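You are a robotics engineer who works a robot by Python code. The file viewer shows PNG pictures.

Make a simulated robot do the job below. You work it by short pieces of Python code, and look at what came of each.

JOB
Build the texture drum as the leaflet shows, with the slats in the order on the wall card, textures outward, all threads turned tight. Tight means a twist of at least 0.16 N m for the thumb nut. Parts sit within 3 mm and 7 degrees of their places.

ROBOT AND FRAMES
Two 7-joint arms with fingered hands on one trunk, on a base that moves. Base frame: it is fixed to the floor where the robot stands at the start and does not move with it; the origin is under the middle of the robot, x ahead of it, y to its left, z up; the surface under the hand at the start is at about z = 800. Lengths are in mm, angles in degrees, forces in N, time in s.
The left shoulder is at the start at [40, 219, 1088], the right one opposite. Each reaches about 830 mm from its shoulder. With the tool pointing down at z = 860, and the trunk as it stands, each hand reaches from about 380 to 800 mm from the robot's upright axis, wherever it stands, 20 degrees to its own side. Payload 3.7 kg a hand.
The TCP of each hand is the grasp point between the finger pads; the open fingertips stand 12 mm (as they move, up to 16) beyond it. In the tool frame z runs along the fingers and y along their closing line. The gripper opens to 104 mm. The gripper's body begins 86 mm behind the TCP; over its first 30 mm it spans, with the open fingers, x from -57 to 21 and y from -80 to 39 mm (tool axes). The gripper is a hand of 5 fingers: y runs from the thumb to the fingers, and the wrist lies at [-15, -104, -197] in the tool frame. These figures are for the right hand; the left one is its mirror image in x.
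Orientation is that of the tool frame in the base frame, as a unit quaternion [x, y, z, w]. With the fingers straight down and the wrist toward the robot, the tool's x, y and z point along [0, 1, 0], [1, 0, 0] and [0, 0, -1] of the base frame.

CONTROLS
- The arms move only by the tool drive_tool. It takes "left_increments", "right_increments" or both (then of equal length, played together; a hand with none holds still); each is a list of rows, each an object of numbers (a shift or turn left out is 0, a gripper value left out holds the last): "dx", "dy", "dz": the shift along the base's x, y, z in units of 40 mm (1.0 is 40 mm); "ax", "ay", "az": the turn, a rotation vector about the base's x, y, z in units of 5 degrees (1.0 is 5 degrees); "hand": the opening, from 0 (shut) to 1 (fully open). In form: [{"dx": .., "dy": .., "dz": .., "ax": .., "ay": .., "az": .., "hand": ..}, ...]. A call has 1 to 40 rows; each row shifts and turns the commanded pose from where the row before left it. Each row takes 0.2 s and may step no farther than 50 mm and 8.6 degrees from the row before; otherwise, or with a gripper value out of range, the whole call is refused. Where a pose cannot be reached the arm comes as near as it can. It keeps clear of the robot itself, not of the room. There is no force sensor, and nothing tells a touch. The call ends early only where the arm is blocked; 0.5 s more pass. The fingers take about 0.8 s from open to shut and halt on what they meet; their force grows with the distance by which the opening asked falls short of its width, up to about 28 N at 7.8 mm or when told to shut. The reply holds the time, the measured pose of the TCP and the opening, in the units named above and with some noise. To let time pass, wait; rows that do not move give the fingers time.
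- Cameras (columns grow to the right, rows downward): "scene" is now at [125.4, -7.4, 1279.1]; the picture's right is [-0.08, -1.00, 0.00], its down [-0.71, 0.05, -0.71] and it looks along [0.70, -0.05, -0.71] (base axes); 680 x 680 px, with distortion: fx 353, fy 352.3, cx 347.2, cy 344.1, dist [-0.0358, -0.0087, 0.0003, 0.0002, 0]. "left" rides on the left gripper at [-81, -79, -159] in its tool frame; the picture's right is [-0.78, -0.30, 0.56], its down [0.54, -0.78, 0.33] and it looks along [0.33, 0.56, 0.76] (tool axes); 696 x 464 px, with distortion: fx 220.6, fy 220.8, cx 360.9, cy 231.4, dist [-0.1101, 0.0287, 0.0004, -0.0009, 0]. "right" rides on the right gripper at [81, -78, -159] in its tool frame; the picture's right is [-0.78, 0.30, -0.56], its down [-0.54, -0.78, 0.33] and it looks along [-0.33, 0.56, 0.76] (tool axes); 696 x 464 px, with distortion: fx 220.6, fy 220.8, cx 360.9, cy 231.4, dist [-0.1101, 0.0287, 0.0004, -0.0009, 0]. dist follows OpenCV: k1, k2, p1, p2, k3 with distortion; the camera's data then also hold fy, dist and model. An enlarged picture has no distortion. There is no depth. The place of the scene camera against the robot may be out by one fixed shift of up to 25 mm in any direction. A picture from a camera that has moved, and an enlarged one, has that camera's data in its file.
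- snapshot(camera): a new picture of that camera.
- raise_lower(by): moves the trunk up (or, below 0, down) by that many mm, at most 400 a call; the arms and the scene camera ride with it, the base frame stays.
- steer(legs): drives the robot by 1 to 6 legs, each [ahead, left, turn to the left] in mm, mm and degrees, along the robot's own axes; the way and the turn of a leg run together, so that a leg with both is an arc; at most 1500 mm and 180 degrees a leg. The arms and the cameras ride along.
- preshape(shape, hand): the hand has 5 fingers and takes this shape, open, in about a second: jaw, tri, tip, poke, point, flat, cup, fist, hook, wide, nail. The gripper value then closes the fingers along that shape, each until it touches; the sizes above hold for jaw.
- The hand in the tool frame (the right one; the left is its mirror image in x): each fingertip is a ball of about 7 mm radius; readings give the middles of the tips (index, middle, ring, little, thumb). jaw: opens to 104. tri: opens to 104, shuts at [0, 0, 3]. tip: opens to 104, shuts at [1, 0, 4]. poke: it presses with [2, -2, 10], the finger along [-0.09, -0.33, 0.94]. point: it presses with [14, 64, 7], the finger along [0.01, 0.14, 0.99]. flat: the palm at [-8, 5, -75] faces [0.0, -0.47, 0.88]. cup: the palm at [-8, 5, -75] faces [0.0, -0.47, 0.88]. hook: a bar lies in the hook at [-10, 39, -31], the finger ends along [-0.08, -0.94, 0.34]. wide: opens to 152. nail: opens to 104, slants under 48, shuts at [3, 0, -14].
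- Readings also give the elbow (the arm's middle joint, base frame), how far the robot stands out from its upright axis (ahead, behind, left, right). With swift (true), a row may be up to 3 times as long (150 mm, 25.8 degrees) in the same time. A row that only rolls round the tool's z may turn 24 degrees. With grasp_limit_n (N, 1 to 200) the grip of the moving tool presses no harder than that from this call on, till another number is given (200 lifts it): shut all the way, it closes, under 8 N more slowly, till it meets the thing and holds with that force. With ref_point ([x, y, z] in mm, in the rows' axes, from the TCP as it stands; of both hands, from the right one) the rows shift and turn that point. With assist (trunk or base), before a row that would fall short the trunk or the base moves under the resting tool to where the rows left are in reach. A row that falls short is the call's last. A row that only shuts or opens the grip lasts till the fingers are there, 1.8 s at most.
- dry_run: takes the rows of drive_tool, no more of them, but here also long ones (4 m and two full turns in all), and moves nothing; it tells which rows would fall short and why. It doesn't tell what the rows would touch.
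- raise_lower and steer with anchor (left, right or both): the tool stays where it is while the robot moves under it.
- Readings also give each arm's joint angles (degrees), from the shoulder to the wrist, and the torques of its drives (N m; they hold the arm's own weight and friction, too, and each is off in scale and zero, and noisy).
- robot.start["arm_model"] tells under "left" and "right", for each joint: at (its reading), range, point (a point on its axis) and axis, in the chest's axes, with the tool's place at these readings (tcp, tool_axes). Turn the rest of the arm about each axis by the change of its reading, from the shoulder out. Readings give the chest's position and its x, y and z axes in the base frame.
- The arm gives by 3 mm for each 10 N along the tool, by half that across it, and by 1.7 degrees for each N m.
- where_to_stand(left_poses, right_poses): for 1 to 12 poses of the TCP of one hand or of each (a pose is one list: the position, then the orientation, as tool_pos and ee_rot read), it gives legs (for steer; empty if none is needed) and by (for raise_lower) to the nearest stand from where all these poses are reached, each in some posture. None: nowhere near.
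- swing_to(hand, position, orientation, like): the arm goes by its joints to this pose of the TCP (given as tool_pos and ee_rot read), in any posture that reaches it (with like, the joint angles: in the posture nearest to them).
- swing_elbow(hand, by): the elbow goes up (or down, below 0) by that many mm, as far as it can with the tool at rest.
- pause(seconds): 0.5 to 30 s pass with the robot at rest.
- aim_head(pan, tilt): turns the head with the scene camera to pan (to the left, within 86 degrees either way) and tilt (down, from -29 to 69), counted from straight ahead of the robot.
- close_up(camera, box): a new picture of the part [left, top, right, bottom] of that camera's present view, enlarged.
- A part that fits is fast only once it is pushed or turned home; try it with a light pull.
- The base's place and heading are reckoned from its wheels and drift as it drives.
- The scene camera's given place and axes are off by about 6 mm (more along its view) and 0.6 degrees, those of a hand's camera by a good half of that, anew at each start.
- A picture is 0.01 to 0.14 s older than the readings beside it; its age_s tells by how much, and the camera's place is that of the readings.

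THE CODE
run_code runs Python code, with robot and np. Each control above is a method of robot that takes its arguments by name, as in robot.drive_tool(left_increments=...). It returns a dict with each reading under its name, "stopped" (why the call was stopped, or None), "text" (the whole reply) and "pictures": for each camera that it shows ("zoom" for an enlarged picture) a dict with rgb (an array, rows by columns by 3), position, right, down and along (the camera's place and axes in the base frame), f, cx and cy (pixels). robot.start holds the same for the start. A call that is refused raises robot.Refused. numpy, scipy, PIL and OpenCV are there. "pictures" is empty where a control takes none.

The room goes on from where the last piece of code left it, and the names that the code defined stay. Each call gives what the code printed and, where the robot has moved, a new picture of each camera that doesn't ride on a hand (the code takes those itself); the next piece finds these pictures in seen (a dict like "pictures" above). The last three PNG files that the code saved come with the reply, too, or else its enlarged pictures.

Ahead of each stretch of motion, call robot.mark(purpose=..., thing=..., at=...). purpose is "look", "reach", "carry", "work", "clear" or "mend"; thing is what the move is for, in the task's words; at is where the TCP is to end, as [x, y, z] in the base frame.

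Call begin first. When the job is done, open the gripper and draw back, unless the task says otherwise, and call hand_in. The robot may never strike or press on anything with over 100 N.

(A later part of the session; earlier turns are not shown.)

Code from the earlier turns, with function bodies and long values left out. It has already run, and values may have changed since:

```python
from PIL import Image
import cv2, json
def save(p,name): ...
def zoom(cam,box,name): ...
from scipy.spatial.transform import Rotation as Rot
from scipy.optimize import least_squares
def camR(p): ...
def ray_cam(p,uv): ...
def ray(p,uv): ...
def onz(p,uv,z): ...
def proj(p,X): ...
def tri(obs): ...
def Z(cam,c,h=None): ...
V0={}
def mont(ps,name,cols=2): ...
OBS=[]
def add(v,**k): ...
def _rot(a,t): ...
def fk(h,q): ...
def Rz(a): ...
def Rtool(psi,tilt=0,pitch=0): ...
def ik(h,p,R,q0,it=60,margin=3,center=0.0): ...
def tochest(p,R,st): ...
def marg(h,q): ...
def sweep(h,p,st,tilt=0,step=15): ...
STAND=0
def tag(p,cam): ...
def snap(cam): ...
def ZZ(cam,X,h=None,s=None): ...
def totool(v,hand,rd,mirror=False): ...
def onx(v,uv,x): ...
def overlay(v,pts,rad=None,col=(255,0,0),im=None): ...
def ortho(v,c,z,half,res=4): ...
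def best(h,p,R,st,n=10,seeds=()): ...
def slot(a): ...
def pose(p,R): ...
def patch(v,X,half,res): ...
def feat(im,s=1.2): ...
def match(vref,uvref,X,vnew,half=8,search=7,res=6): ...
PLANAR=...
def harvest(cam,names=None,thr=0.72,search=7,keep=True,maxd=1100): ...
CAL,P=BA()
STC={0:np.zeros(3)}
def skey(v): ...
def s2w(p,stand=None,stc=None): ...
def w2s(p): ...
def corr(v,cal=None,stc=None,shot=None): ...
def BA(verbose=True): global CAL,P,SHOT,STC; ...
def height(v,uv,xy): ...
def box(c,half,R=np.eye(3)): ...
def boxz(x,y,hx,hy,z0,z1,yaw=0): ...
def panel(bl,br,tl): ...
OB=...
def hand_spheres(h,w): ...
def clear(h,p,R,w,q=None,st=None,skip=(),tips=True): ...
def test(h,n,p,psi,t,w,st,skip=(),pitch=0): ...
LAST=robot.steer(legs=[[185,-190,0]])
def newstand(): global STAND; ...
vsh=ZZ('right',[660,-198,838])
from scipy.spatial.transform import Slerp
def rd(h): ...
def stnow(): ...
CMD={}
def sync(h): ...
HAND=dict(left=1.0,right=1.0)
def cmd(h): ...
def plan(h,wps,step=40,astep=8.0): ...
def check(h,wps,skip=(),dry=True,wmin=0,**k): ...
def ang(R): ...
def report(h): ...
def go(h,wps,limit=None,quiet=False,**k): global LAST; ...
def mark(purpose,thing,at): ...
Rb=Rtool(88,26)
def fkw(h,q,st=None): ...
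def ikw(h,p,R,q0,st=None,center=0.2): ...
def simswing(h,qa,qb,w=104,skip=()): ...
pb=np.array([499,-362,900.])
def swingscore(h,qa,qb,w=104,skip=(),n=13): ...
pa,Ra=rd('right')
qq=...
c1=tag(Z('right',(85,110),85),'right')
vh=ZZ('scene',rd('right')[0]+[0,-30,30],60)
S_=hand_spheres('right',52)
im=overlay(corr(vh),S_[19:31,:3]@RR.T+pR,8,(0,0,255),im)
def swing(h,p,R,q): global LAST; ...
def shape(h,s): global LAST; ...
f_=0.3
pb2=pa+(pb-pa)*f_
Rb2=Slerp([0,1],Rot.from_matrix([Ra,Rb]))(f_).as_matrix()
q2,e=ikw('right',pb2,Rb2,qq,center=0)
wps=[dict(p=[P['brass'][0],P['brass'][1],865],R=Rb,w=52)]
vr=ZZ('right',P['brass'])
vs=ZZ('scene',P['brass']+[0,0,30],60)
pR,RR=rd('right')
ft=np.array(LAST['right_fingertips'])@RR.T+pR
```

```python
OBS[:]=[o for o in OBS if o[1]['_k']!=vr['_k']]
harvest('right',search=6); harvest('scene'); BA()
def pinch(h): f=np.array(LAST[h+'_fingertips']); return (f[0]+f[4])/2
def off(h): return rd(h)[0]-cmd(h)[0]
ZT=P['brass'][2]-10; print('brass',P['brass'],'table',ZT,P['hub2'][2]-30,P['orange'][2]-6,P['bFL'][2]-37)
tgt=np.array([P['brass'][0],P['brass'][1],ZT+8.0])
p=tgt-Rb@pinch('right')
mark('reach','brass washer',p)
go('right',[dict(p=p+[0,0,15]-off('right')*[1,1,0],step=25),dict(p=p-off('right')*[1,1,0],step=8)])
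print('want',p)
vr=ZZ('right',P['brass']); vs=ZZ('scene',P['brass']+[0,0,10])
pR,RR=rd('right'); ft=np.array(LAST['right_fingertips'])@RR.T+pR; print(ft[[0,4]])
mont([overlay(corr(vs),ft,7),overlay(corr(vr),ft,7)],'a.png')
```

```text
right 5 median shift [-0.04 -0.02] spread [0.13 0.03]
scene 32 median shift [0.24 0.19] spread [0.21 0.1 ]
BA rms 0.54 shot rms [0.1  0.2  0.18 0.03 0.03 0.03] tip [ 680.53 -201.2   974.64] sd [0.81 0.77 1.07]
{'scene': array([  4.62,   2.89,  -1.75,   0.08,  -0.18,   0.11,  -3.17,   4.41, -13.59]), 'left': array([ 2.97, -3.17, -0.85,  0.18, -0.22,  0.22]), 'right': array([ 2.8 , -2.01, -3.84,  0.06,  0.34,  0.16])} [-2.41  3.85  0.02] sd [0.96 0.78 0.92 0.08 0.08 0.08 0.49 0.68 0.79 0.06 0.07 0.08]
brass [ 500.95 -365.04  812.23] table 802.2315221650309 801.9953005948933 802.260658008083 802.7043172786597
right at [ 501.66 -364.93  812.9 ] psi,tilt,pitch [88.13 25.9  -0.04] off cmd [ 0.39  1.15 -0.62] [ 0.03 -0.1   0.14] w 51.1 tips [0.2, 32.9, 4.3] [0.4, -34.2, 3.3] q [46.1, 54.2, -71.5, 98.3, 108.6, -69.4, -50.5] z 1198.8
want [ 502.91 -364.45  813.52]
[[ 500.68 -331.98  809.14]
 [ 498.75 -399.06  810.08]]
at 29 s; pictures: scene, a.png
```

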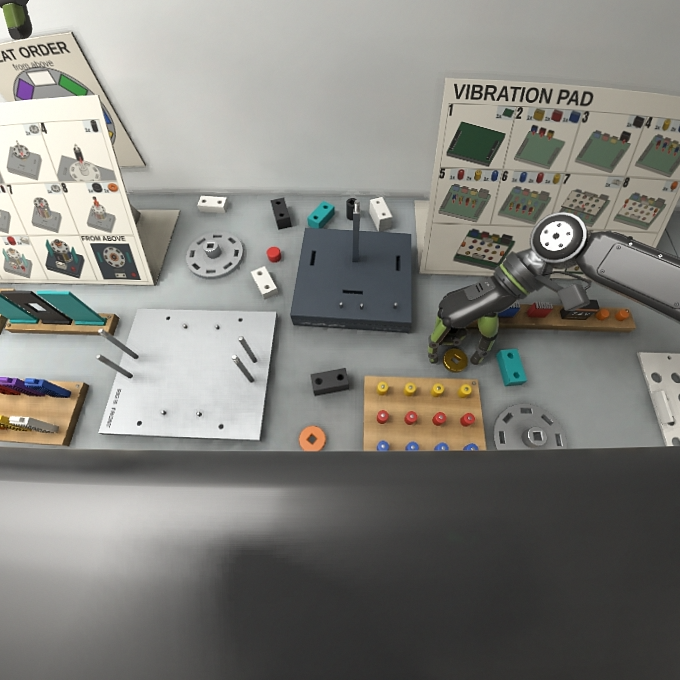

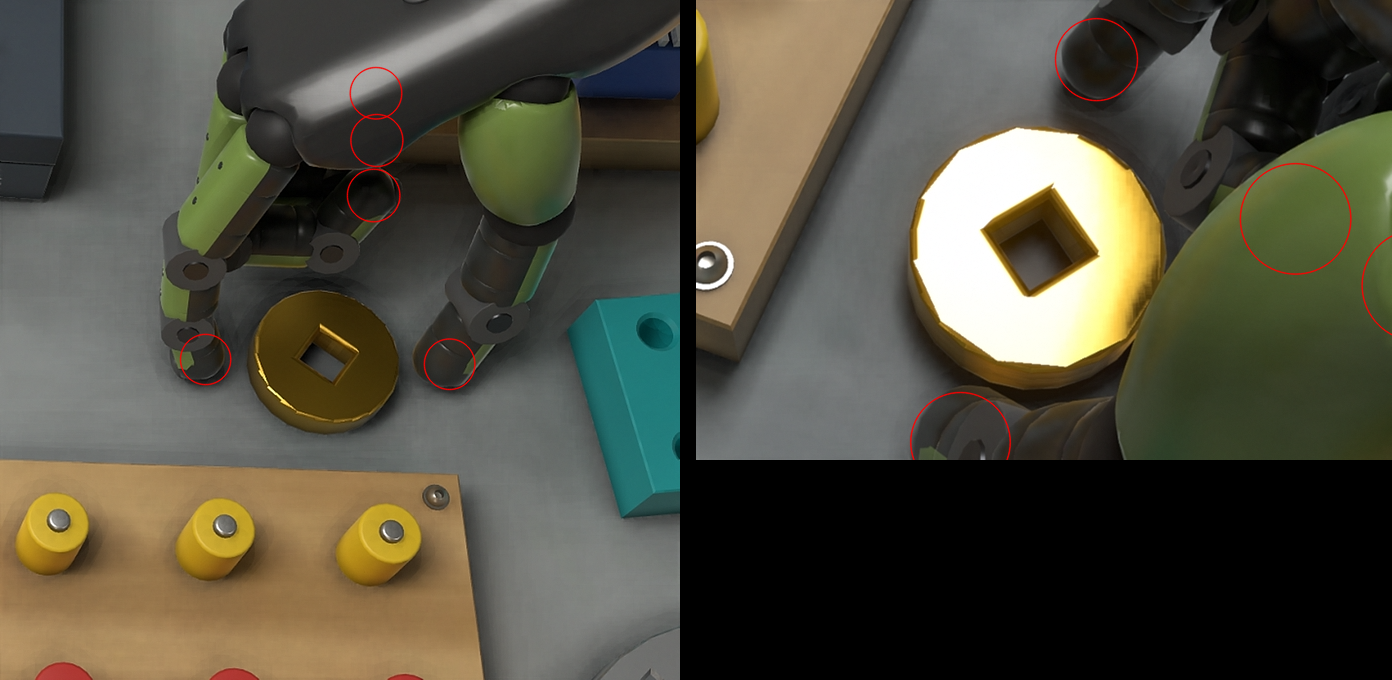

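```python
def rel(h,d,**k): return dict(p=cmd(h)[0]+np.array(d,float),**k)
go('right',[rel('right',[1.2,0.3,-0.6],w=46)],quiet=True)
go('right',[dict(w=0)],limit=8)
mark('carry','brass washer',[680,-201,846])
go('right',[rel('right',[0,0,24],step=8),rel('right',[0,0,60],step=20)])
pR,RR=rd('right'); c=pR+RR@pinch('right')
vr=ZZ('right',c); vs=ZZ('scene',c)
ft=np.array(LAST['right_fingertips'])@RR.T+pR; print(ft[[0,4]])
mont([vs,vr],'a.png')
```

```text
right at [ 504.06 -366.03  812.2 ] psi,tilt,pitch [88.11 25.88 -0.15] off cmd [ 1.59 -0.25 -0.72] [ 0.14 -0.12  0.12] w 38.2 tips [-0.4, 25.0, 2.6] [0.3, -24.9, 3.5] q [46.2, 54.1, -71.4, 98.0, 108.6, -69.5, -50.5] z 1198.8
right at [ 503.76 -365.83  871.6 ] psi,tilt,pitch [88.11 25.77 -0.15] off cmd [ 1.29 -0.05 -1.32] [ 0.14 -0.24  0.12] w 38.0 tips [-0.4, 25.0, 2.6] [0.3, -24.9, 3.5] q [52.0, 57.7, -70.1, 104.8, 111.9, -72.8, -44.2] z 1197.3
[[ 503.82 -340.82  869.15]
 [ 501.15 -390.65  868.51]]
at 32 s; pictures: scene, a.png
```

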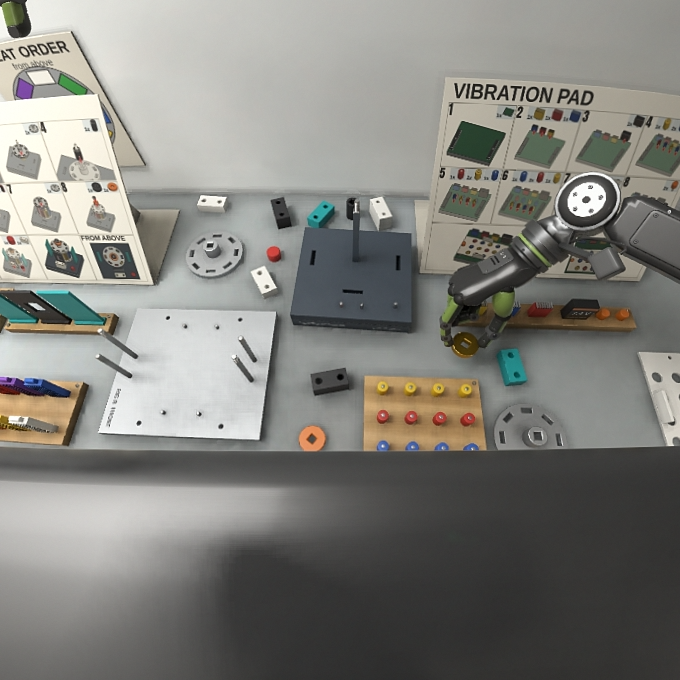

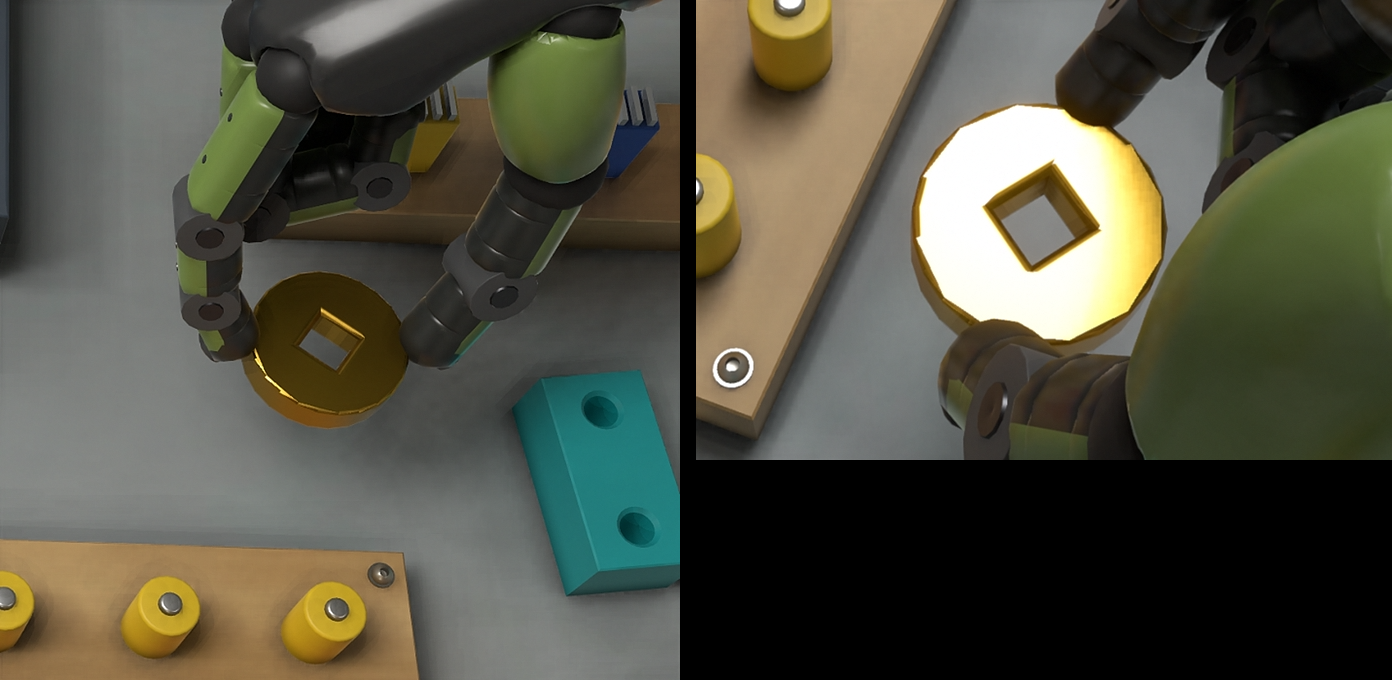

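```python
from scipy.ndimage import map_coordinates
UP=np.array([0,0,1.])
def e_poly(pts,normals,step=1.0,trim=0.08):
    """closed polygon; normals: list of lists (per edge) of face normals, any facing -> visible"""
    E=[]; n=len(pts)
    for i in range(n):
        E+=e_seg(pts[i],pts[(i+1)%n],normals[i] if isinstance(normals[0],list) else normals,step,trim)
    return E
def e_seg(a,b,nn,step=1.0,trim=0.08):
    a=np.array(a,float); b=np.array(b,float); L=np.linalg.norm(b-a); k=max(2,int(L/step)); nn=[np.array(x,float) for x in nn]
    return [np.r_[a+(b-a)*t,(b-a)/L,nn[0],nn[-1]] for t in np.linspace(trim,1-trim,k)]
def e_circle(r,z,mode='top',n=64,c=(0,0)):
    E=[]
    for a in np.arange(n)*2*np.pi/n:
        d=np.array([np.cos(a),np.sin(a),0]); t=np.array([-d[1],d[0],0])
        nn={'top':(UP,UP),'near':(d,d),'far':(-d,-d),'both':(UP,d)}[mode]
        E.append(np.r_[d*r+[c[0],c[1],z],t,nn[0],nn[1]])
    return E
def rect(hx,hy,z,c=(0,0),a=0): return [Rz(a)@np.array([sx*hx,sy*hy,0])+[c[0],c[1],z] for sx,sy in((1,1),(-1,1),(-1,-1),(1,-1))]
def e_box(hx,hy,z0,z1,c=(0,0),step=1.5,top=True,bottom=True,vert=True):
    E=[]; N=[(0,1,0),(-1,0,0),(0,-1,0),(1,0,0)]; T=rect(hx,hy,z1,c); B=rect(hx,hy,z0,c)
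    for i in range(4):
        if top: E+=e_seg(T[i],T[(i+1)%4],[UP,N[i]],step)
        if bottom: E+=e_seg(B[i],B[(i+1)%4],[-UP,N[i]],step)
        if vert: E+=e_seg(B[i],T[i],[N[i-1],N[i]],step)
    return E
def Tof(p,R=np.eye(3)): T=np.eye(4); T[:3,:3]=R; T[:3,3]=p; return T
def bump(T,x): T2=T.copy(); T2[:3,:3]=Rot.from_rotvec(x[3:6],degrees=True).as_matrix()@T[:3,:3]; T2[:3,3]=T[:3,3]+x[:3]; return T2
def occluders(hands=('left','right')):
    out=[]
    for h in hands:
        p,R=rd(h); S=hand_spheres(h,LAST[h+'_width']); out.append(np.c_[S[:,:3]@R.T+p,S[:,3]])
    return np.vstack(out)
def visible(E,T,v,occ=None):
    X=E[:,:3]@T[:3,:3].T+T[:3,3]; d=v['position']-X; L=np.linalg.norm(d,axis=1); d=d/L[:,None]; do=d@T[:3,:3]
    ok=np.maximum((do*E[:,6:9]).sum(1),(do*E[:,9:12]).sum(1))>0.03
    u=np.atleast_2d(proj(v,X)); H,W=v['rgb'].shape[:2]; ok&=(u[:,0]>6)&(u[:,0]<W-6)&(u[:,1]>6)&(u[:,1]<H-6)
    occ=v.get('occ') if occ is None else occ
    if occ is not None:
        w=occ[None,:,:3]-X[:,None]; s=(w*d[:,None]).sum(2); dd=np.linalg.norm(w-s[...,None]*d[:,None],axis=2)
        camin=np.linalg.norm(occ[:,:3]-v['position'],axis=1)<occ[:,3]+25
        ok&=~((dd<occ[None,:,3]+0.5)&(s>-3)&(s<L[:,None])&~camin[None]).any(1)
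    return ok
def fit(E,T0,views,sig=(9,9,9,9,9,9),rng_mm=(2.5,1.8,1.2,0.8,0.6,0.5),pts=(),verbose=True,gmin=1.0):
    E=np.array(E); views=[corr(v) for v in views]; T=T0.copy(); x=np.zeros(6); sig=np.array(sig,float)
    G=[cv2.GaussianBlur(np.sqrt(v['rgb'].astype(np.float32))*12,(0,0),1.0) for v in views]
    def ptres(T): return np.concatenate([(proj(corr(v),T[:3,:3]@np.array(X,float)+T[:3,3])-uv)/1.5 for v,X,uv in pts]) if len(pts) else np.zeros(0)
    if len(pts): x=least_squares(lambda x:np.r_[ptres(bump(T0,x)),x/sig],x).x; T=bump(T0,x)
    stats=[]; C=np.eye(6)
    for rm in rng_mm:
        M=[]
        for v,g in zip(views,G):
            ok=visible(E,T,v); e=E[ok]
            if len(e)<3: M.append(None); continue
            X=e[:,:3]@T[:3,:3].T+T[:3,3]; u=proj(v,X); t=proj(v,X+0.1*e[:,3:6]@T[:3,:3].T)-u; t/=np.linalg.norm(t,axis=1)[:,None]; n=np.c_[-t[:,1],t[:,0]]
            ppm=v['f']/((X.mean(0)-v['position'])@v['along']); r=max(2.0,rm*ppm); s=np.arange(-r-1,r+1.01,0.5)
            pr=0
            for o in (-1.5,0,1.5):
                Q=u[:,None]+s[None,:,None]*n[:,None]+o*t[:,None]
                pr=pr+np.stack([map_coordinates(g[...,c],[Q[...,1],Q[...,0]],order=1,mode='nearest') for c in range(3)],-1)/3
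            gr=np.linalg.norm(pr[:,2:]-pr[:,:-2],axis=2); ss=s[1:-1]
            pk=np.zeros_like(gr,bool); pk[:,1:-1]=(gr[:,1:-1]>=gr[:,:-2])&(gr[:,1:-1]>=gr[:,2:])
            sc=np.minimum(gr,12+0.15*gr)*pk*np.exp(-0.5*(ss/(0.7*r))**2); j=sc.argmax(1); i=np.arange(len(j)); good=(sc[i,j]>0)&(gr[i,j]>gmin); j=np.clip(j,1,len(ss)-2)
            a,b,c=gr[i,j-1],gr[i,j],gr[i,j+1]; d=ss[j]+0.25*(a-c)/np.minimum(a-2*b+c,-1e-6)*good
            M.append((e[good],(u+n*d[:,None])[good],n[good],ppm,np.minimum(1,b[good]/5)) if good.sum()>2 else None)
        def res(x,split=False):
            Tx=bump(T0,x); r=[((proj(v,m[0][:,:3]@Tx[:3,:3].T+Tx[:3,3])-m[1])*m[2]).sum(1)/m[3]*(1 if split else m[4]/0.3) for v,m in zip(views,M) if m is not None]
            return r if split else np.concatenate(r+[ptres(Tx)])
        for it in range(3):
            r0=res(x); J=np.stack([(res(x+1e-4*np.eye(6)[k])-r0)/1e-4 for k in range(6)],1); w=1/(1+(r0/(rm/0.3*0.4))**2)
            H=J.T@(J*w[:,None])+np.diag(1/sig**2); x=x-np.linalg.solve(H,J.T@(w*r0)+x/sig**2)
        T=bump(T0,x); C=np.linalg.inv(H); stats=[(len(r),round(float(np.median(np.abs(r))),2)) for r in res(x,True)]
    if verbose: print('fit',desc(T),'sd',np.sqrt(np.diag(C)),stats)
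    return T
def desc(T):
    z=T[:3,2]; return f"p {T[:3,3]} yaw {np.degrees(np.arctan2(T[1,0],T[0,0])):.1f} lean x {np.degrees(z[0]):.1f} y {np.degrees(z[1]):.1f}"
def draw(v,*ET,crop=None,up=1):
    v=corr(v); im=cv2.resize(v['rgb'],None,fx=up,fy=up,interpolation=cv2.INTER_CUBIC); cols=[(255,0,0),(0,255,255),(255,255,0),(255,0,255)]
    for k,(E,T) in enumerate(ET):
        E=np.array(E); e=E[visible(E,T,v)]
        if len(e)<2: continue
        for u in (proj(v,e[:,:3]@T[:3,:3].T+T[:3,3])+0.5)*up-0.5: cv2.circle(im,(int(u[0]*8),int(u[1]*8)),7,cols[k%4],-1,cv2.LINE_AA,3)
    if crop:
        u=proj(v,crop[0])*up; hh=int(crop[1]); x0=int(np.clip(u[0]-hh,0,max(0,im.shape[1]-2*hh))); y0=int(np.clip(u[1]-hh,0,max(0,im.shape[0]-2*hh))); im=im[y0:y0+2*hh,x0:x0+2*hh]
    return im
_ZZ=ZZ
def ZZ(cam,X,h=None):
    v=_ZZ(cam,X,h); v['occ']=occluders(); return v
vr['occ']=vs['occ']=occluders()
M_brass=e_poly(rect(6.55,6.55,0),[UP],0.8)+e_circle(19.75,-0.5,'far')+e_circle(19.75,-9.6,'near')
h=6.55; cs=[(h,h,0),(h,-h,0),(-h,-h,0),(-h,h,0)]
T0=Tof(c+[0,0,2],Rz(-39.5))
pts=[(vs,X,uv) for X,uv in zip(cs,[(321,309),(365,335),(340,376),(296,346)])]+[(vr,X,uv) for X,uv in zip(cs,[(404,228),(336,271),(288,208),(357,162)])]
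Tb=fit(M_brass,T0,[vr,vs],pts=pts,rng_mm=(1,.7,.5,.5))
# shaft
M_shaft=e_box(5,5,3,108,top=False,bottom=False,step=2)
vs1=ZZ('scene',[680,-201,905]); vr1=ZZ('right',[680,-201,905]); vl1=ZZ('left',[680,-201,905])
Ts=fit(M_shaft,Tof([P['tip'][0],P['tip'][1],P['bFL'][2]],Rz(-4.4)),[vs1,vr1,vl1,V0['shaft'],vsh],sig=(3,3,.01,.2,.2,3))
mont([draw(vs,(M_brass,Tb),crop=(Tb[:3,3],230),up=2),draw(vr,(M_brass,Tb),crop=(Tb[:3,3],230),up=1.5),draw(vs1,(M_shaft,Ts),crop=([680,-201,905],230)),draw(vr1,(M_shaft,Ts),crop=([680,-201,905],230)),draw(vl1,(M_shaft,Ts),crop=([680,-201,905],230)),draw(V0['shaft'],(M_shaft,Ts),crop=([680,-201,905],230))],'a.png',3)
```

```text
fit p [ 502.01 -364.37  868.93] yaw -38.1 lean x 1.6 y 1.8 sd [0.05 0.05 0.08 0.56 0.53 0.52] [(99, 0.06), (100, 0.29)]
fit p [ 681.19 -201.53  839.7 ] yaw -5.0 lean x 0.1 y 0.1 sd [0.05 0.05 0.01 0.05 0.04 0.23] [(119, 0.23), (152, 0.07), (62, 0.39), (156, 0.04), (104, 0.03)]
at 32 s; pictures: a.png
```

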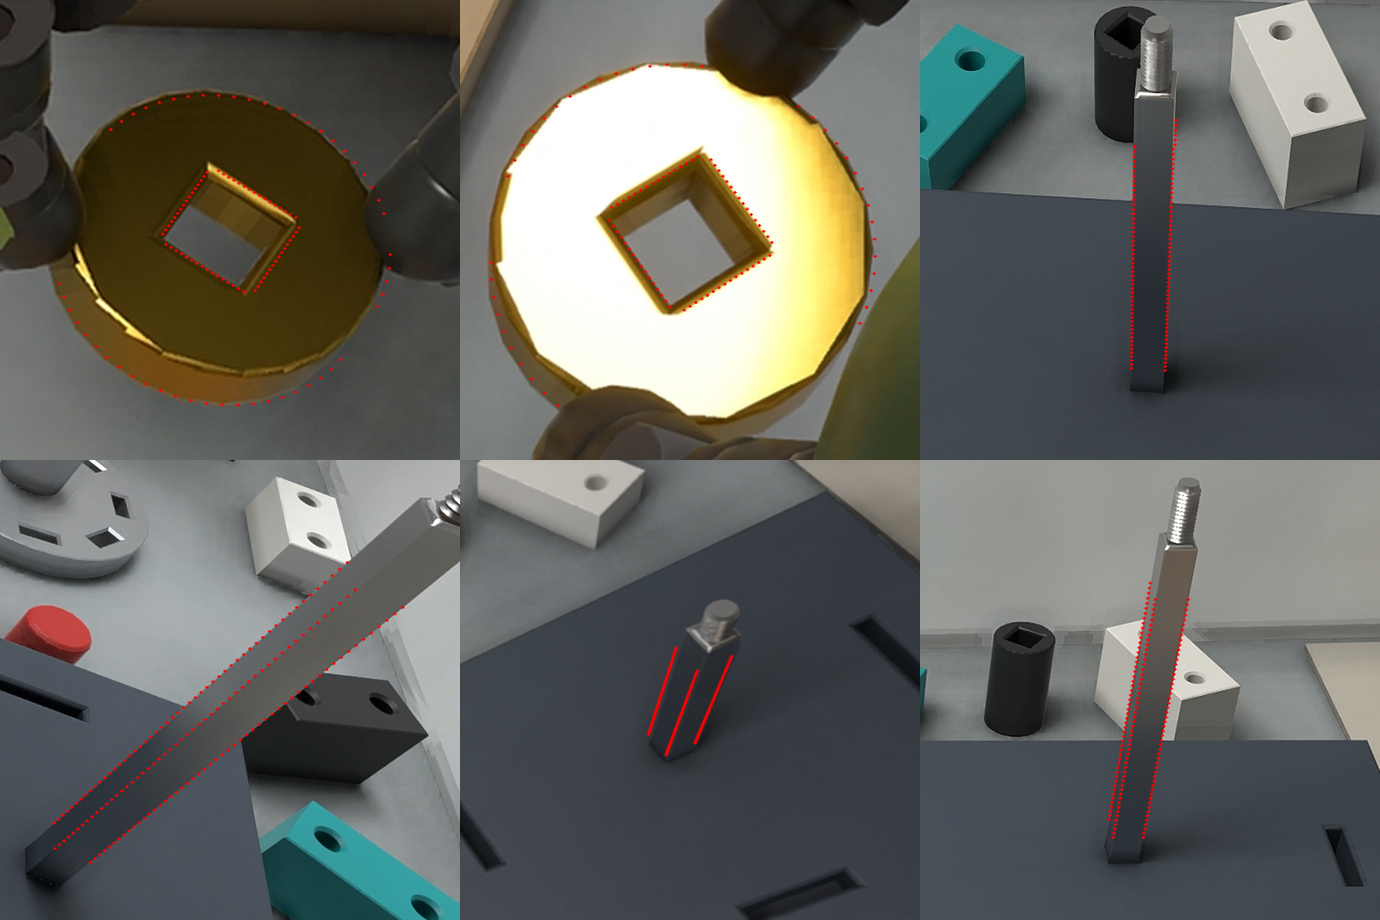

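```python
def Ttool(h): return Tof(*rd(h))
inv=np.linalg.inv
def toolfor(Trel,Tobj): T=Tobj@inv(Trel); return T[:3,3],T[:3,:3]
def updateOB(dx,dy,dz):
    for n,(c,hf,Rb_) in OB.items(): c+=np.array([dx,dy,dz])
updateOB(2.3,-3.3,1.2)
print(tri([(corr(vs),np.mean([(321,309),(365,335),(340,376),(296,346)],0)),(corr(vr),np.mean([(404,228),(336,271),(288,208),(357,162)],0))]))
SH=np.array([681.2,-201.5,0]); YAW=-4.6; ZB=P['bFL'][2]
Tb2=Tof(Tb[:3,3],Rot.from_rotvec([-0.9,0.8,0],degrees=True).as_matrix()@Rz(-38.1))
REL=inv(Ttool('right'))@Tb2
p1,R1=toolfor(REL,Tof(SH+[0,0,992],Rz(YAW-90))); print(p1,ang(R1))
wps=[dict(p=[590,-285,985],R=Rtool(60,26),step=35),dict(p=p1+[-15,-12,10],R=R1,step=30),dict(p=p1,step=15)]
check('right',wps,wmin=40)
go('right',wps)
harvest('right'); harvest('left'); BA()
Tp=Ttool('right')@REL
vr=ZZ('right',Tp[:3,3]-[0,0,10]); vs=ZZ('scene',Tp[:3,3]-[0,0,10]); vl=ZZ('left',Tp[:3,3]-[0,0,10])
M_brass=e_poly(rect(6.55,6.55,0),[UP],0.8)+e_circle(19.4,-0.7,'far')+e_circle(19.4,-9.4,'near')
Tb=fit(M_brass,Tp,[vr,vs,vl],sig=(3,3,3,3,3,3)); print(desc(Tp))
Tsh=Tof(SH+[0,0,ZB],Rz(YAW)); M_tip=e_circle(3,135,'top',24)
mont([draw(vs,(M_brass,Tb),(M_shaft+M_tip,Tsh),crop=(Tb[:3,3]-[0,0,10],230),up=1.5),draw(vr,(M_brass,Tb),(M_shaft+M_tip,Tsh),crop=(Tb[:3,3],230),up=1.2),draw(vl,(M_brass,Tb),(M_shaft+M_tip,Tsh),crop=(Tb[:3,3],230),up=2)],'a.png',3)
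```

```text
(array([ 501.91, -364.32,  868.43]), array([0.36, 0.36]))
[ 680.89 -203.76  994.67] [31.62 25.   -1.08]
11 rows; q [ 67.  36. -65. 102.  74. -59.  37.] err 0.0 [((30.8, 7, 0), 'shaft'), ((66.3, 0, 25), 'plugs'), ((69.3, 0, 0), 'base'), ((72.2, 10, 41), 'vib'), ((93.1, 0, 0), 'motors')]
every row is in reach
right fingertips at the last pose, as now bent (base frame): [[704.0, -194.0, 992.0], [698.0, -237.0, 1043.0], [705.0, -254.0, 1043.0], [712.0, -265.0, 1043.0], [662.0, -220.0, 992.0]]
right at [ 680.8  -204.27  994.4 ] psi,tilt,pitch [31.57 25.17 -1.02] off cmd [-0.09 -0.51 -0.27] [ 0.12  0.14 -0.04] w 0.9 tips [1.7, 9.3, 5.0] [0.2, -10.2, 3.3] q [71.6, 37.9, -71.6, 102.2, 76.7, -54.9, 37.7] z 1199.4
right 14 median shift [-1.55 -0.83] spread [0.33 0.15]
left 22 median shift [-0.16 -0.88] spread [0.18 0.18]
BA rms 0.53 shot rms [0.12 0.23 0.17 0.03 0.04 0.03] tip [ 680.38 -200.7   975.01] sd [0.79 0.73 1.04]
{'scene': array([  4.55,   3.04,  -1.53,   0.07,  -0.22,   0.05,  -3.49,   4.05, -13.02]), 'left': array([ 3.06, -2.72, -1.28,  0.14, -0.25,  0.17]), 'right': array([ 2.8 , -2.37, -4.23,  0.07,  0.3 ,  0.09])} [-2.02  4.21  0.03] sd [0.91 0.72 0.85 0.07 0.07 0.07 0.46 0.66 0.75 0.05 0.06 0.07]
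fit p [ 681.67 -201.68  991.83] yaw -95.2 lean x 4.5 y -1.7 sd [0.24 0.14 0.3  1.23 0.74 2.3 ] [(9, 0.28), (25, 0.18), (15, 0.35)]
p [ 681.49 -201.61  991.73] yaw -94.6 lean x 0.1 y -0.1
at 36 s; pictures: scene, a.png
```

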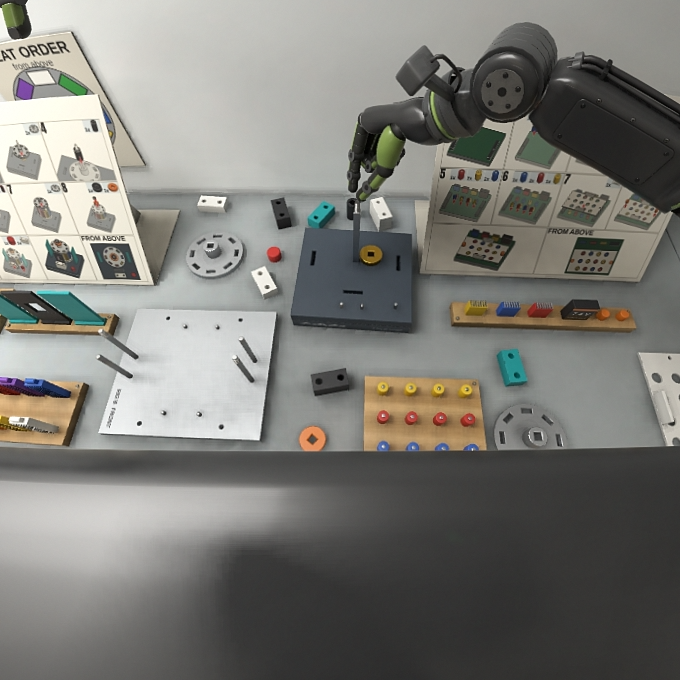

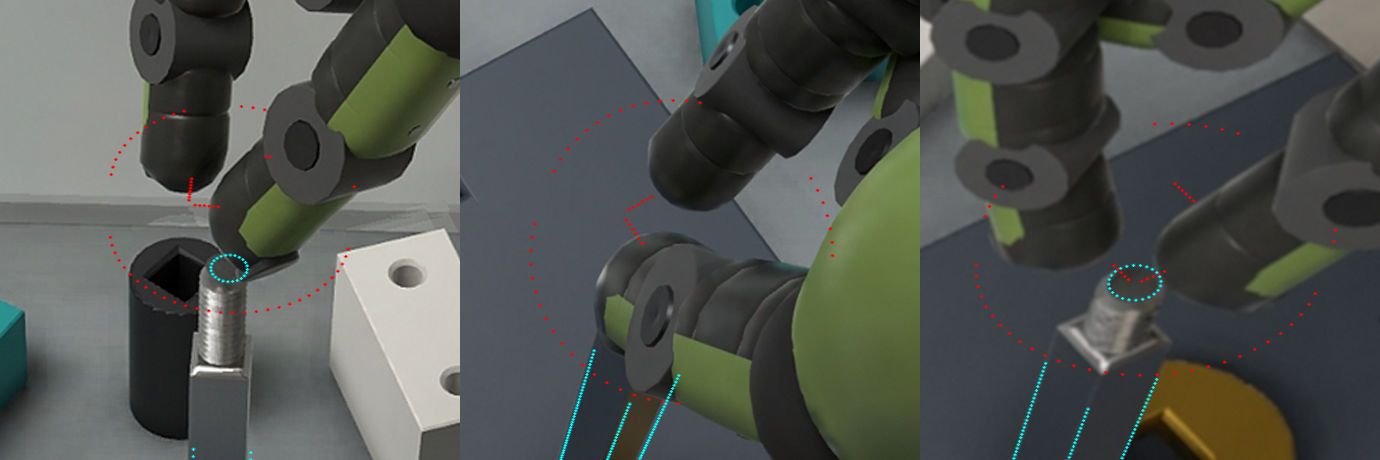

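```python
for n in ['brass']: PLANAR.remove(n)
s=snap('scene'); g=onz(corr(s),(371,253),ZB+10); print(g)
vs=ZZ('scene',g); vl=ZZ('left',g); vr=ZZ('right',g)
o=ortho(vs,g,ZB+10,23,10)
im=overlay(corr(vh),np.array([[0.3,32.8,-11.4],[0.9,-34.6,-11.4],[-9.3,-3.4,-46.7]])@Ra.T+pa+[2.3-2.3,0,0],7); im=overlay(corr(vh),np.array([(-11,33,-29),(-10,6,-27)])@Ra.T+pa,8,(0,0,255),im)
pR,RR=rd('right'); v3=ZZ('left',pR+[0,0,35]); v4=ZZ('scene',pR+[0,-10,40])
S_=hand_spheres('right',5)
mont([vs['rgb'][110:570],vl,o,im[110:570],overlay(corr(v3),S_[:25,:3]@RR.T+pR,S_[:25,3]),overlay(corr(v4),S_[:25,:3]@RR.T+pR,S_[:25,3])[110:570]],'a.png',2)
```

```text
[ 689.71 -227.59  849.7 ]
at 36 s; pictures: a.png
```

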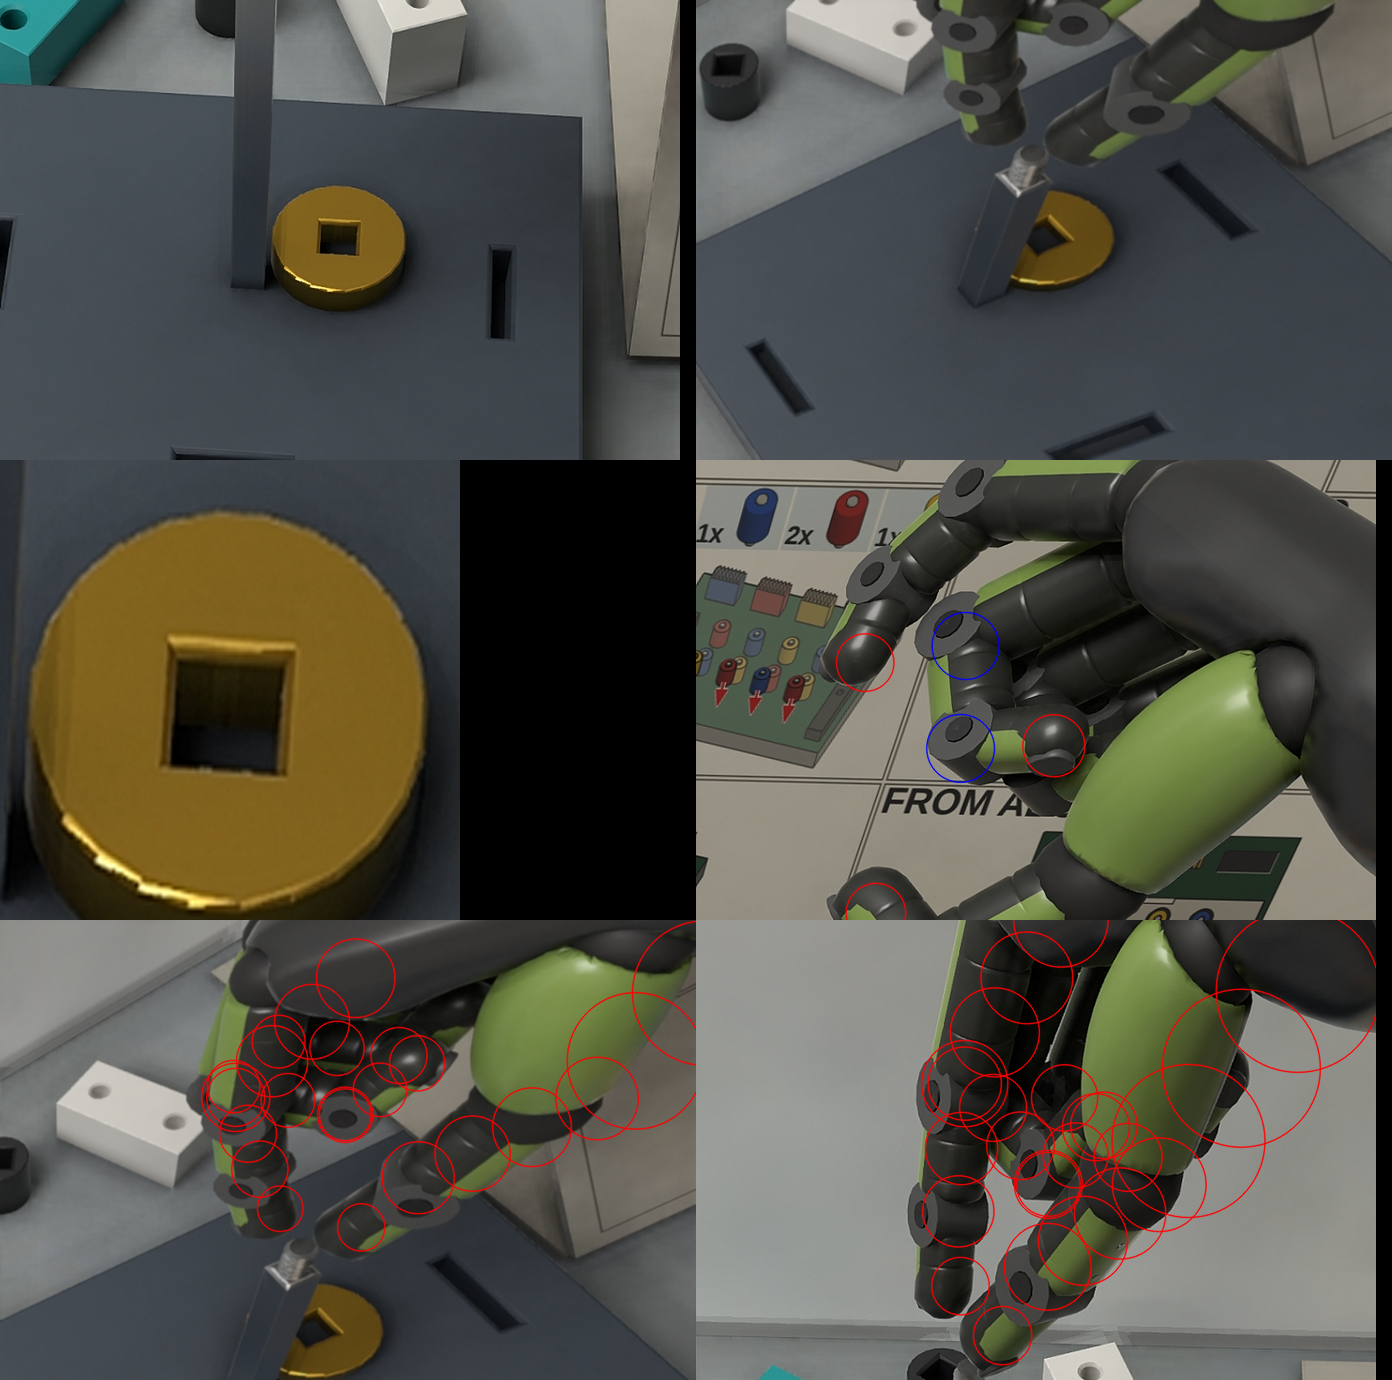

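```python
def hand_spheres(h,w):
    y=w/2+8; k=min(w/104,1); nail=LAST[h+'_shape']=='nail' and w<80
    def seg(a,b,r,n=3): return [(*(np.array(a)+(np.array(b)-np.array(a))*t),r) for t in np.linspace(0,1,n)]
    if nail: zt=-12; pip=(5,38+14*k,-47); dip=(2,y+11,-24); ip=(3,-y-17,-21); mcp=(8,-42-10*k,-52)
    else: zt=3; pip=(5,29+13*k,-36); dip=(2,y+9-14*k,-12); ip=(3,-y-14+14*k,-13-7*k); mcp=(8,-38-12*k,-48-6*k)
    S=[(0,y,zt,7),(0,-y,zt,7)]+seg(dip,pip,8.5)+seg(pip,(10,15,-80),10,4)+seg(ip,mcp,10,4)+seg((9,-40-10*k,-66),(6,-45,-100),15)
    S+=seg((-11,33,-29),(-10,6,-27),7.5)+seg((-10,6,-27),(-9,-3,-47),7.5)+seg((-28,29,-35),(-27,2,-37),7.5)+seg((-45,23,-45),(-41,0,-45),7.5)
    S+=seg((-11,33,-29),(-10,15,-80),9)+seg((-28,29,-35),(-28,12,-82),9)+seg((-45,23,-45),(-46,3,-88),9)
    for x in (5,-18,-42): S+=seg((x,8,-90),(x*0.7-5,-45,-128),16)
    S+=seg((-15,-62,-140),(-15,-104,-197),42)+[(81,-78,-159,25),(45,-85,-170,20)]
    S=np.array(S,float)
    if h=='left': S[:,0]*=-1
    return S
Tw=fit(M_brass,Tof(g,Rz(-2.5)),[vs,vl],sig=(3,3,.3,.1,.1,3),rng_mm=(1.5,1,.6,.5))
mark('mend','brass washer',Tw[:3,3]+[0,0,-10])
shape('right','nail')
Rb=Rtool(-3,23); cn=np.array([0.6,-0.9,-11.4])
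p=Tw[:3,3]+[0,0,22]-Rb@cn
wps=[dict(p=[p[0],p[1]-4,985],R=Rtool(5,23),w=66),dict(p=p,R=Rb,w=52,step=30)]
check('right',wps)
go('right',wps,limit=200)
pR,RR=rd('right'); ft=np.array(LAST['right_fingertips'])@RR.T+pR; print(ft[[0,4]])
vs=ZZ('scene',Tw[:3,3]+[0,0,10]); vl=ZZ('left',Tw[:3,3]+[0,0,10]); vr=ZZ('right',Tw[:3,3])
for v in (vs,vl,vr): fit(M_brass,Tw,[v],sig=(3,3,.01,.01,.01,3),rng_mm=(1.5,1,.6,.5))
mont([overlay(corr(vs),ft,7)[110:570],overlay(corr(vl),ft,7),draw(vr,(M_brass,Tw))],'a.png',2)
```

```text
fit p [ 688.26 -227.39  849.83] yaw -3.8 lean x -0.1 y 0.0 sd [0.09 0.06 0.14 0.1  0.1  0.68] [(111, 0.18), (54, 0.31)]
9 rows; q [ 50.  34. -72. 107.  27. -62.  84.] err 0.0 [((23.8, 8, 32), 'vib'), ((30.5, 8, 16), 'shaft'), ((32.4, 8, 7), 'base'), ((64.5, 8, 0), 'w3'), ((124.8, 2, 0), 'wall')]
every row is in reach
right fingertips at the last pose, as now bent (base frame): [[750.0, -230.0, 859.0], [686.0, -254.0, 901.0], [682.0, -272.0, 902.0], [681.0, -285.0, 904.0], [633.0, -224.0, 859.0]]
right at [ 687.89 -224.67  860.1 ] psi,tilt,pitch [-2.98 22.93 -0.14] off cmd [-1.47 -1.13 -1.  ] [-0.08 -0.13  0.02] w 54.0 tips [1.0, 29.0, -9.5] [0.3, -30.0, -10.5] q [56.5, 35.8, -79.1, 107.2, 28.1, -60.1, 89.4] z 1198.2
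[[ 716.69 -228.95  869.31]
 [ 657.71 -226.92  869.82]]
fit p [ 688.2  -226.82  849.83] yaw -5.7 lean x -0.1 y 0.0 sd [0.09 0.09 0.01 0.01 0.01 1.52] [(60, 0.12)]
fit p [ 688.34 -227.06  849.83] yaw -4.4 lean x -0.1 y 0.0 sd [0.08 0.07 0.01 0.01 0.01 0.96] [(61, 0.17)]
fit p [ 689.03 -227.93  849.83] yaw -2.6 lean x -0.1 y 0.0 sd [0.05 0.06 0.01 0.01 0.01 0.83] [(111, 0.14)]
at 39 s; pictures: scene, a.png
```

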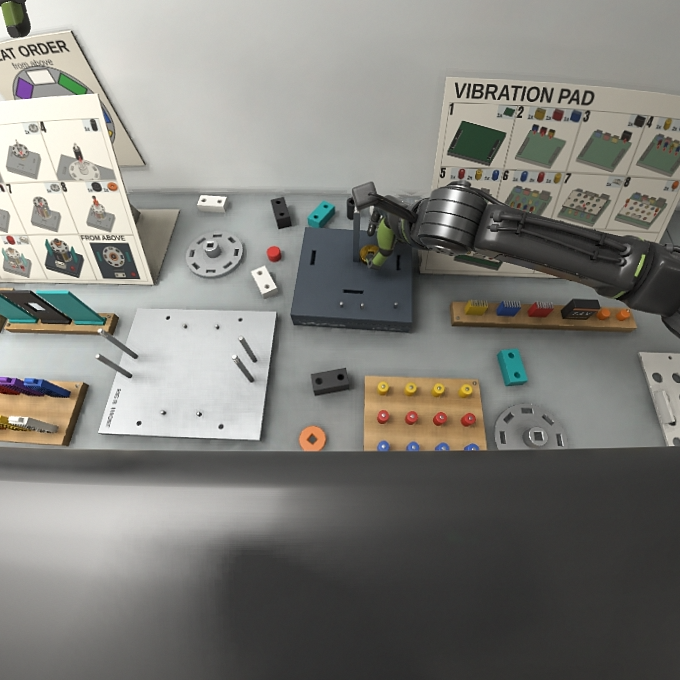

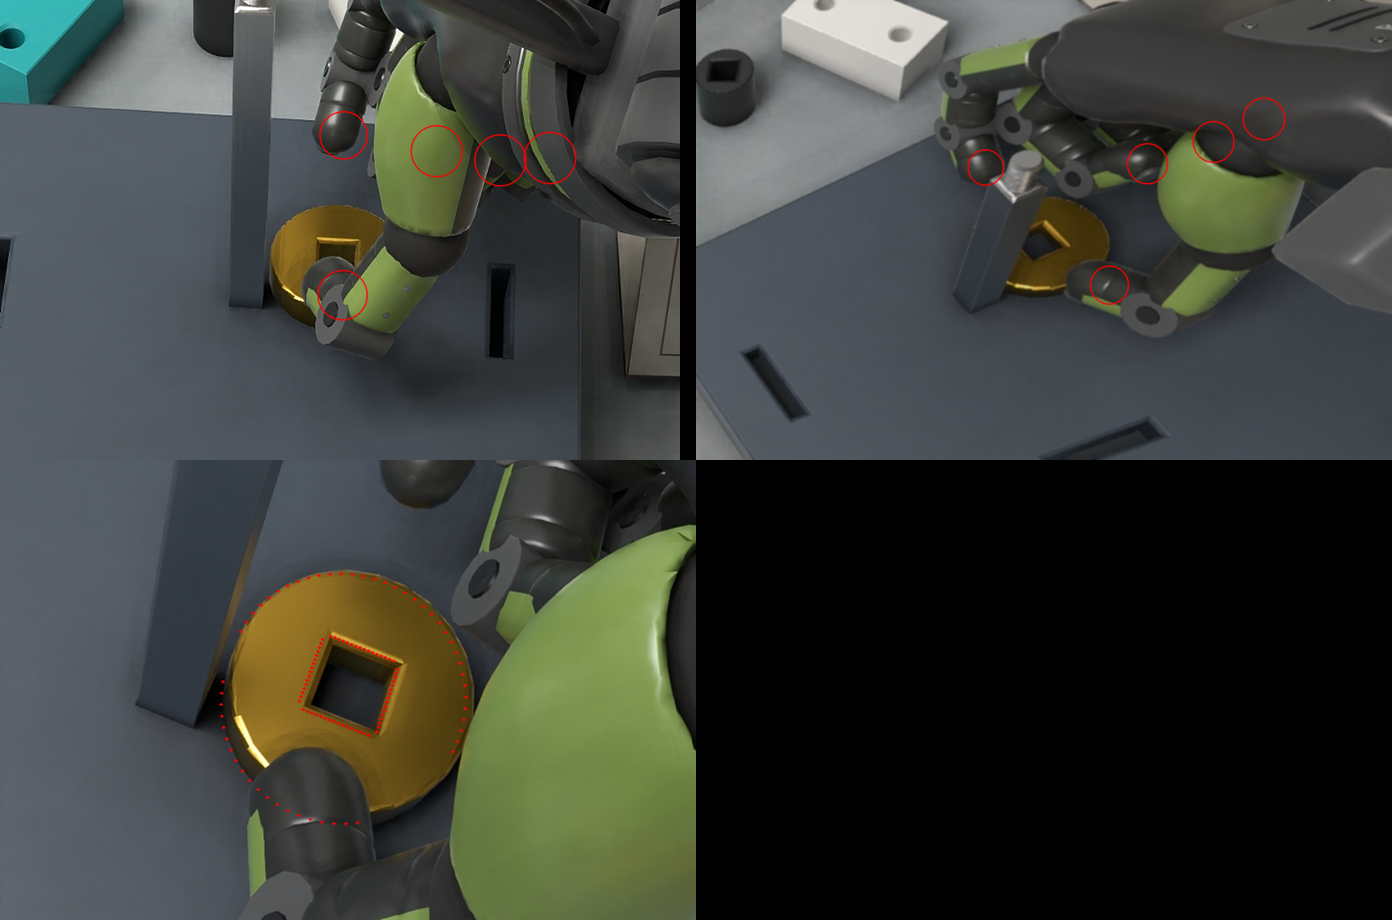

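```python
A=[corr(v) for v in (vr,vl,vs)]
th=tri(list(zip(A,[(312,340),(392,282),(328,392)]))); ix=tri(list(zip(A,[(421,4),(286,163),(337,241)])))
print(th,ix); print('tool',(th[0]-pR)@RR,(ix[0]-pR)@RR, 'gap',np.linalg.norm(th[0]-ix[0])-14)
vr2=ZZ('right',pR+[0,0,10],80); vl2=ZZ('left',pR+[0,0,10])
mont([overlay(corr(vr2),np.vstack([ft,th[0],ix[0]]),7),overlay(corr(vl2),np.vstack([ft,th[0],ix[0]]),7)],'a.png')
print(LAST['text'])
```

```text
(array([ 662.63, -223.75,  869.26]), array([1.37, 0.97, 0.66])) (array([ 717.95, -227.57,  870.94]), array([0.79, 1.08, 1.07]))
tool [  3.22 -25.26  -8.65] [  2.96  30.19 -10.44] gap 41.48143065569308
t: 39.1
left_tool_pos: [635.8, 38.1, 1243.9]
left_ee_rot: [0.707, 0.708, -0.001, 0.0]
left_width: 104.0
left_shape: tip
left_fingertips: [[0.1, 58.3, 2.1], [9.3, -3.1, -46.8], [25.3, -6.8, -55.7], [36.4, -7.9, -62.5], [-0.1, -59.6, 1.5]]
left_joint angles: [101.5, 49.6, -53.2, 109.5, 79.5, -110.7, 52.7]
left_joint torques: [10.35, -0.84, 5.46, -2.2, -0.43, 0.84, -0.01]
left_elbow: [442.3, 258.9, 1253.2]
right_tool_pos: [689.9, -229.1, 860.1]
right_ee_rot: [0.711, 0.675, 0.145, -0.136]
right_width: 54.0
right_shape: nail
right_fingertips: [[1.0, 29.0, -9.5], [-9.1, -4.4, -48.2], [-24.9, -7.1, -55.3], [-36.1, -7.7, -62.6], [0.3, -30.0, -10.5]]
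right_joint angles: [56.5, 35.8, -79.1, 107.2, 28.1, -60.1, 89.4]
right_joint torques: [14.21, 0.92, 5.39, 4.46, -0.57, 0.31, 0.13]
right_elbow: [459.7, -579.5, 1053.2]
right joints allow a turn about the tool's z of: [120.0, -50.0]
trunk travel left (down, up): [-435.0, 36.0]
robot x, y, heading: [194.6, -193.1, -0.0]
stands out: [565.0, 318.0, 529.0, 455.0]
chest position: [194.1, -191.4, 1198.2]
chest axes: [[1.0, -0.0001, -0.0024], [0.0001, 1.0, -0.0006], [0.0024, 0.0006, 1.0]]
head pan, tilt: [0.0, 65.0]
at 39 s; pictures: a.png
```

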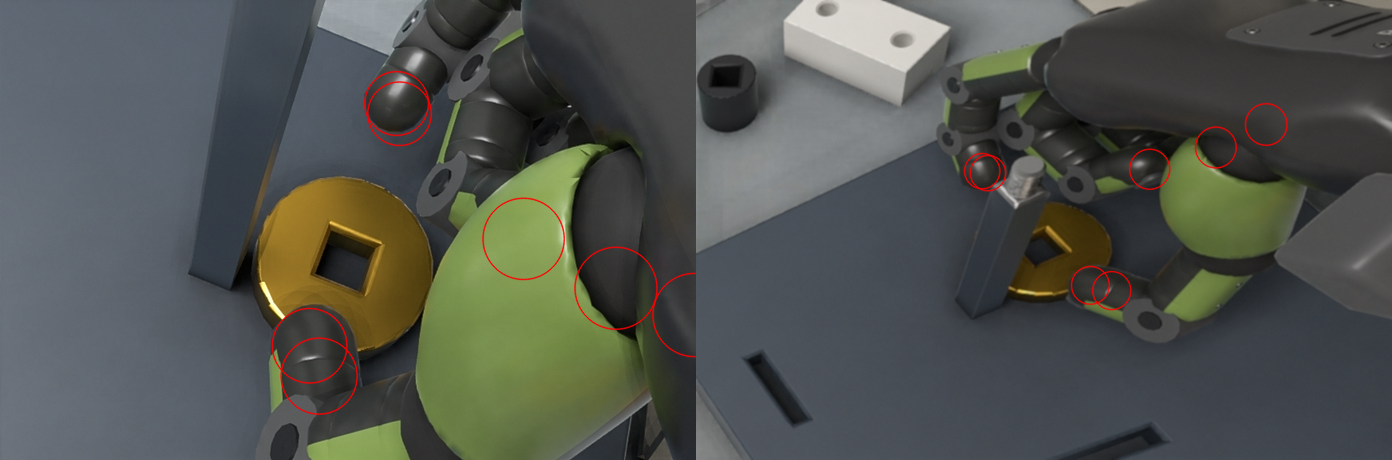

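```python
go('right',[rel('right',[-1.3,-1.3,-8],w=61,n=2),rel('right',[-1.3,-1.3,-22],step=7)])
pR,RR=rd('right'); ft=np.array(LAST['right_fingertips'])@RR.T+pR; print(ft[[0,4]],LAST['right_joint torques'])
vs=ZZ('scene',Tw[:3,3]+[0,0,10]); vl=ZZ('left',Tw[:3,3]+[0,0,10]); vr=ZZ('right',Tw[:3,3],70)
mont([overlay(corr(vs),ft,7)[110:570],overlay(corr(vl),ft,7),overlay(corr(vr),ft,7)],'a.png',2)
```

```text
right at [ 689.59 -224.67  843.6 ] psi,tilt,pitch [-2.96 23.35 -0.04] off cmd [1.53 0.17 4.5 ] [ 0.35 -0.06  0.04] w 60.3 tips [0.4, 37.9, -5.1] [0.4, -37.7, -5.8] q [55.6, 35.7, -80.6, 105.3, 26.5, -57.4, 90.2] z 1198.0
[[ 727.35 -228.28  848.47]
 [ 651.84 -224.65  849.05]] [10.29, 1.83, 2.1, 2.2, -0.02, -0.12, -0.1]
at 40 s; pictures: scene, a.png
```

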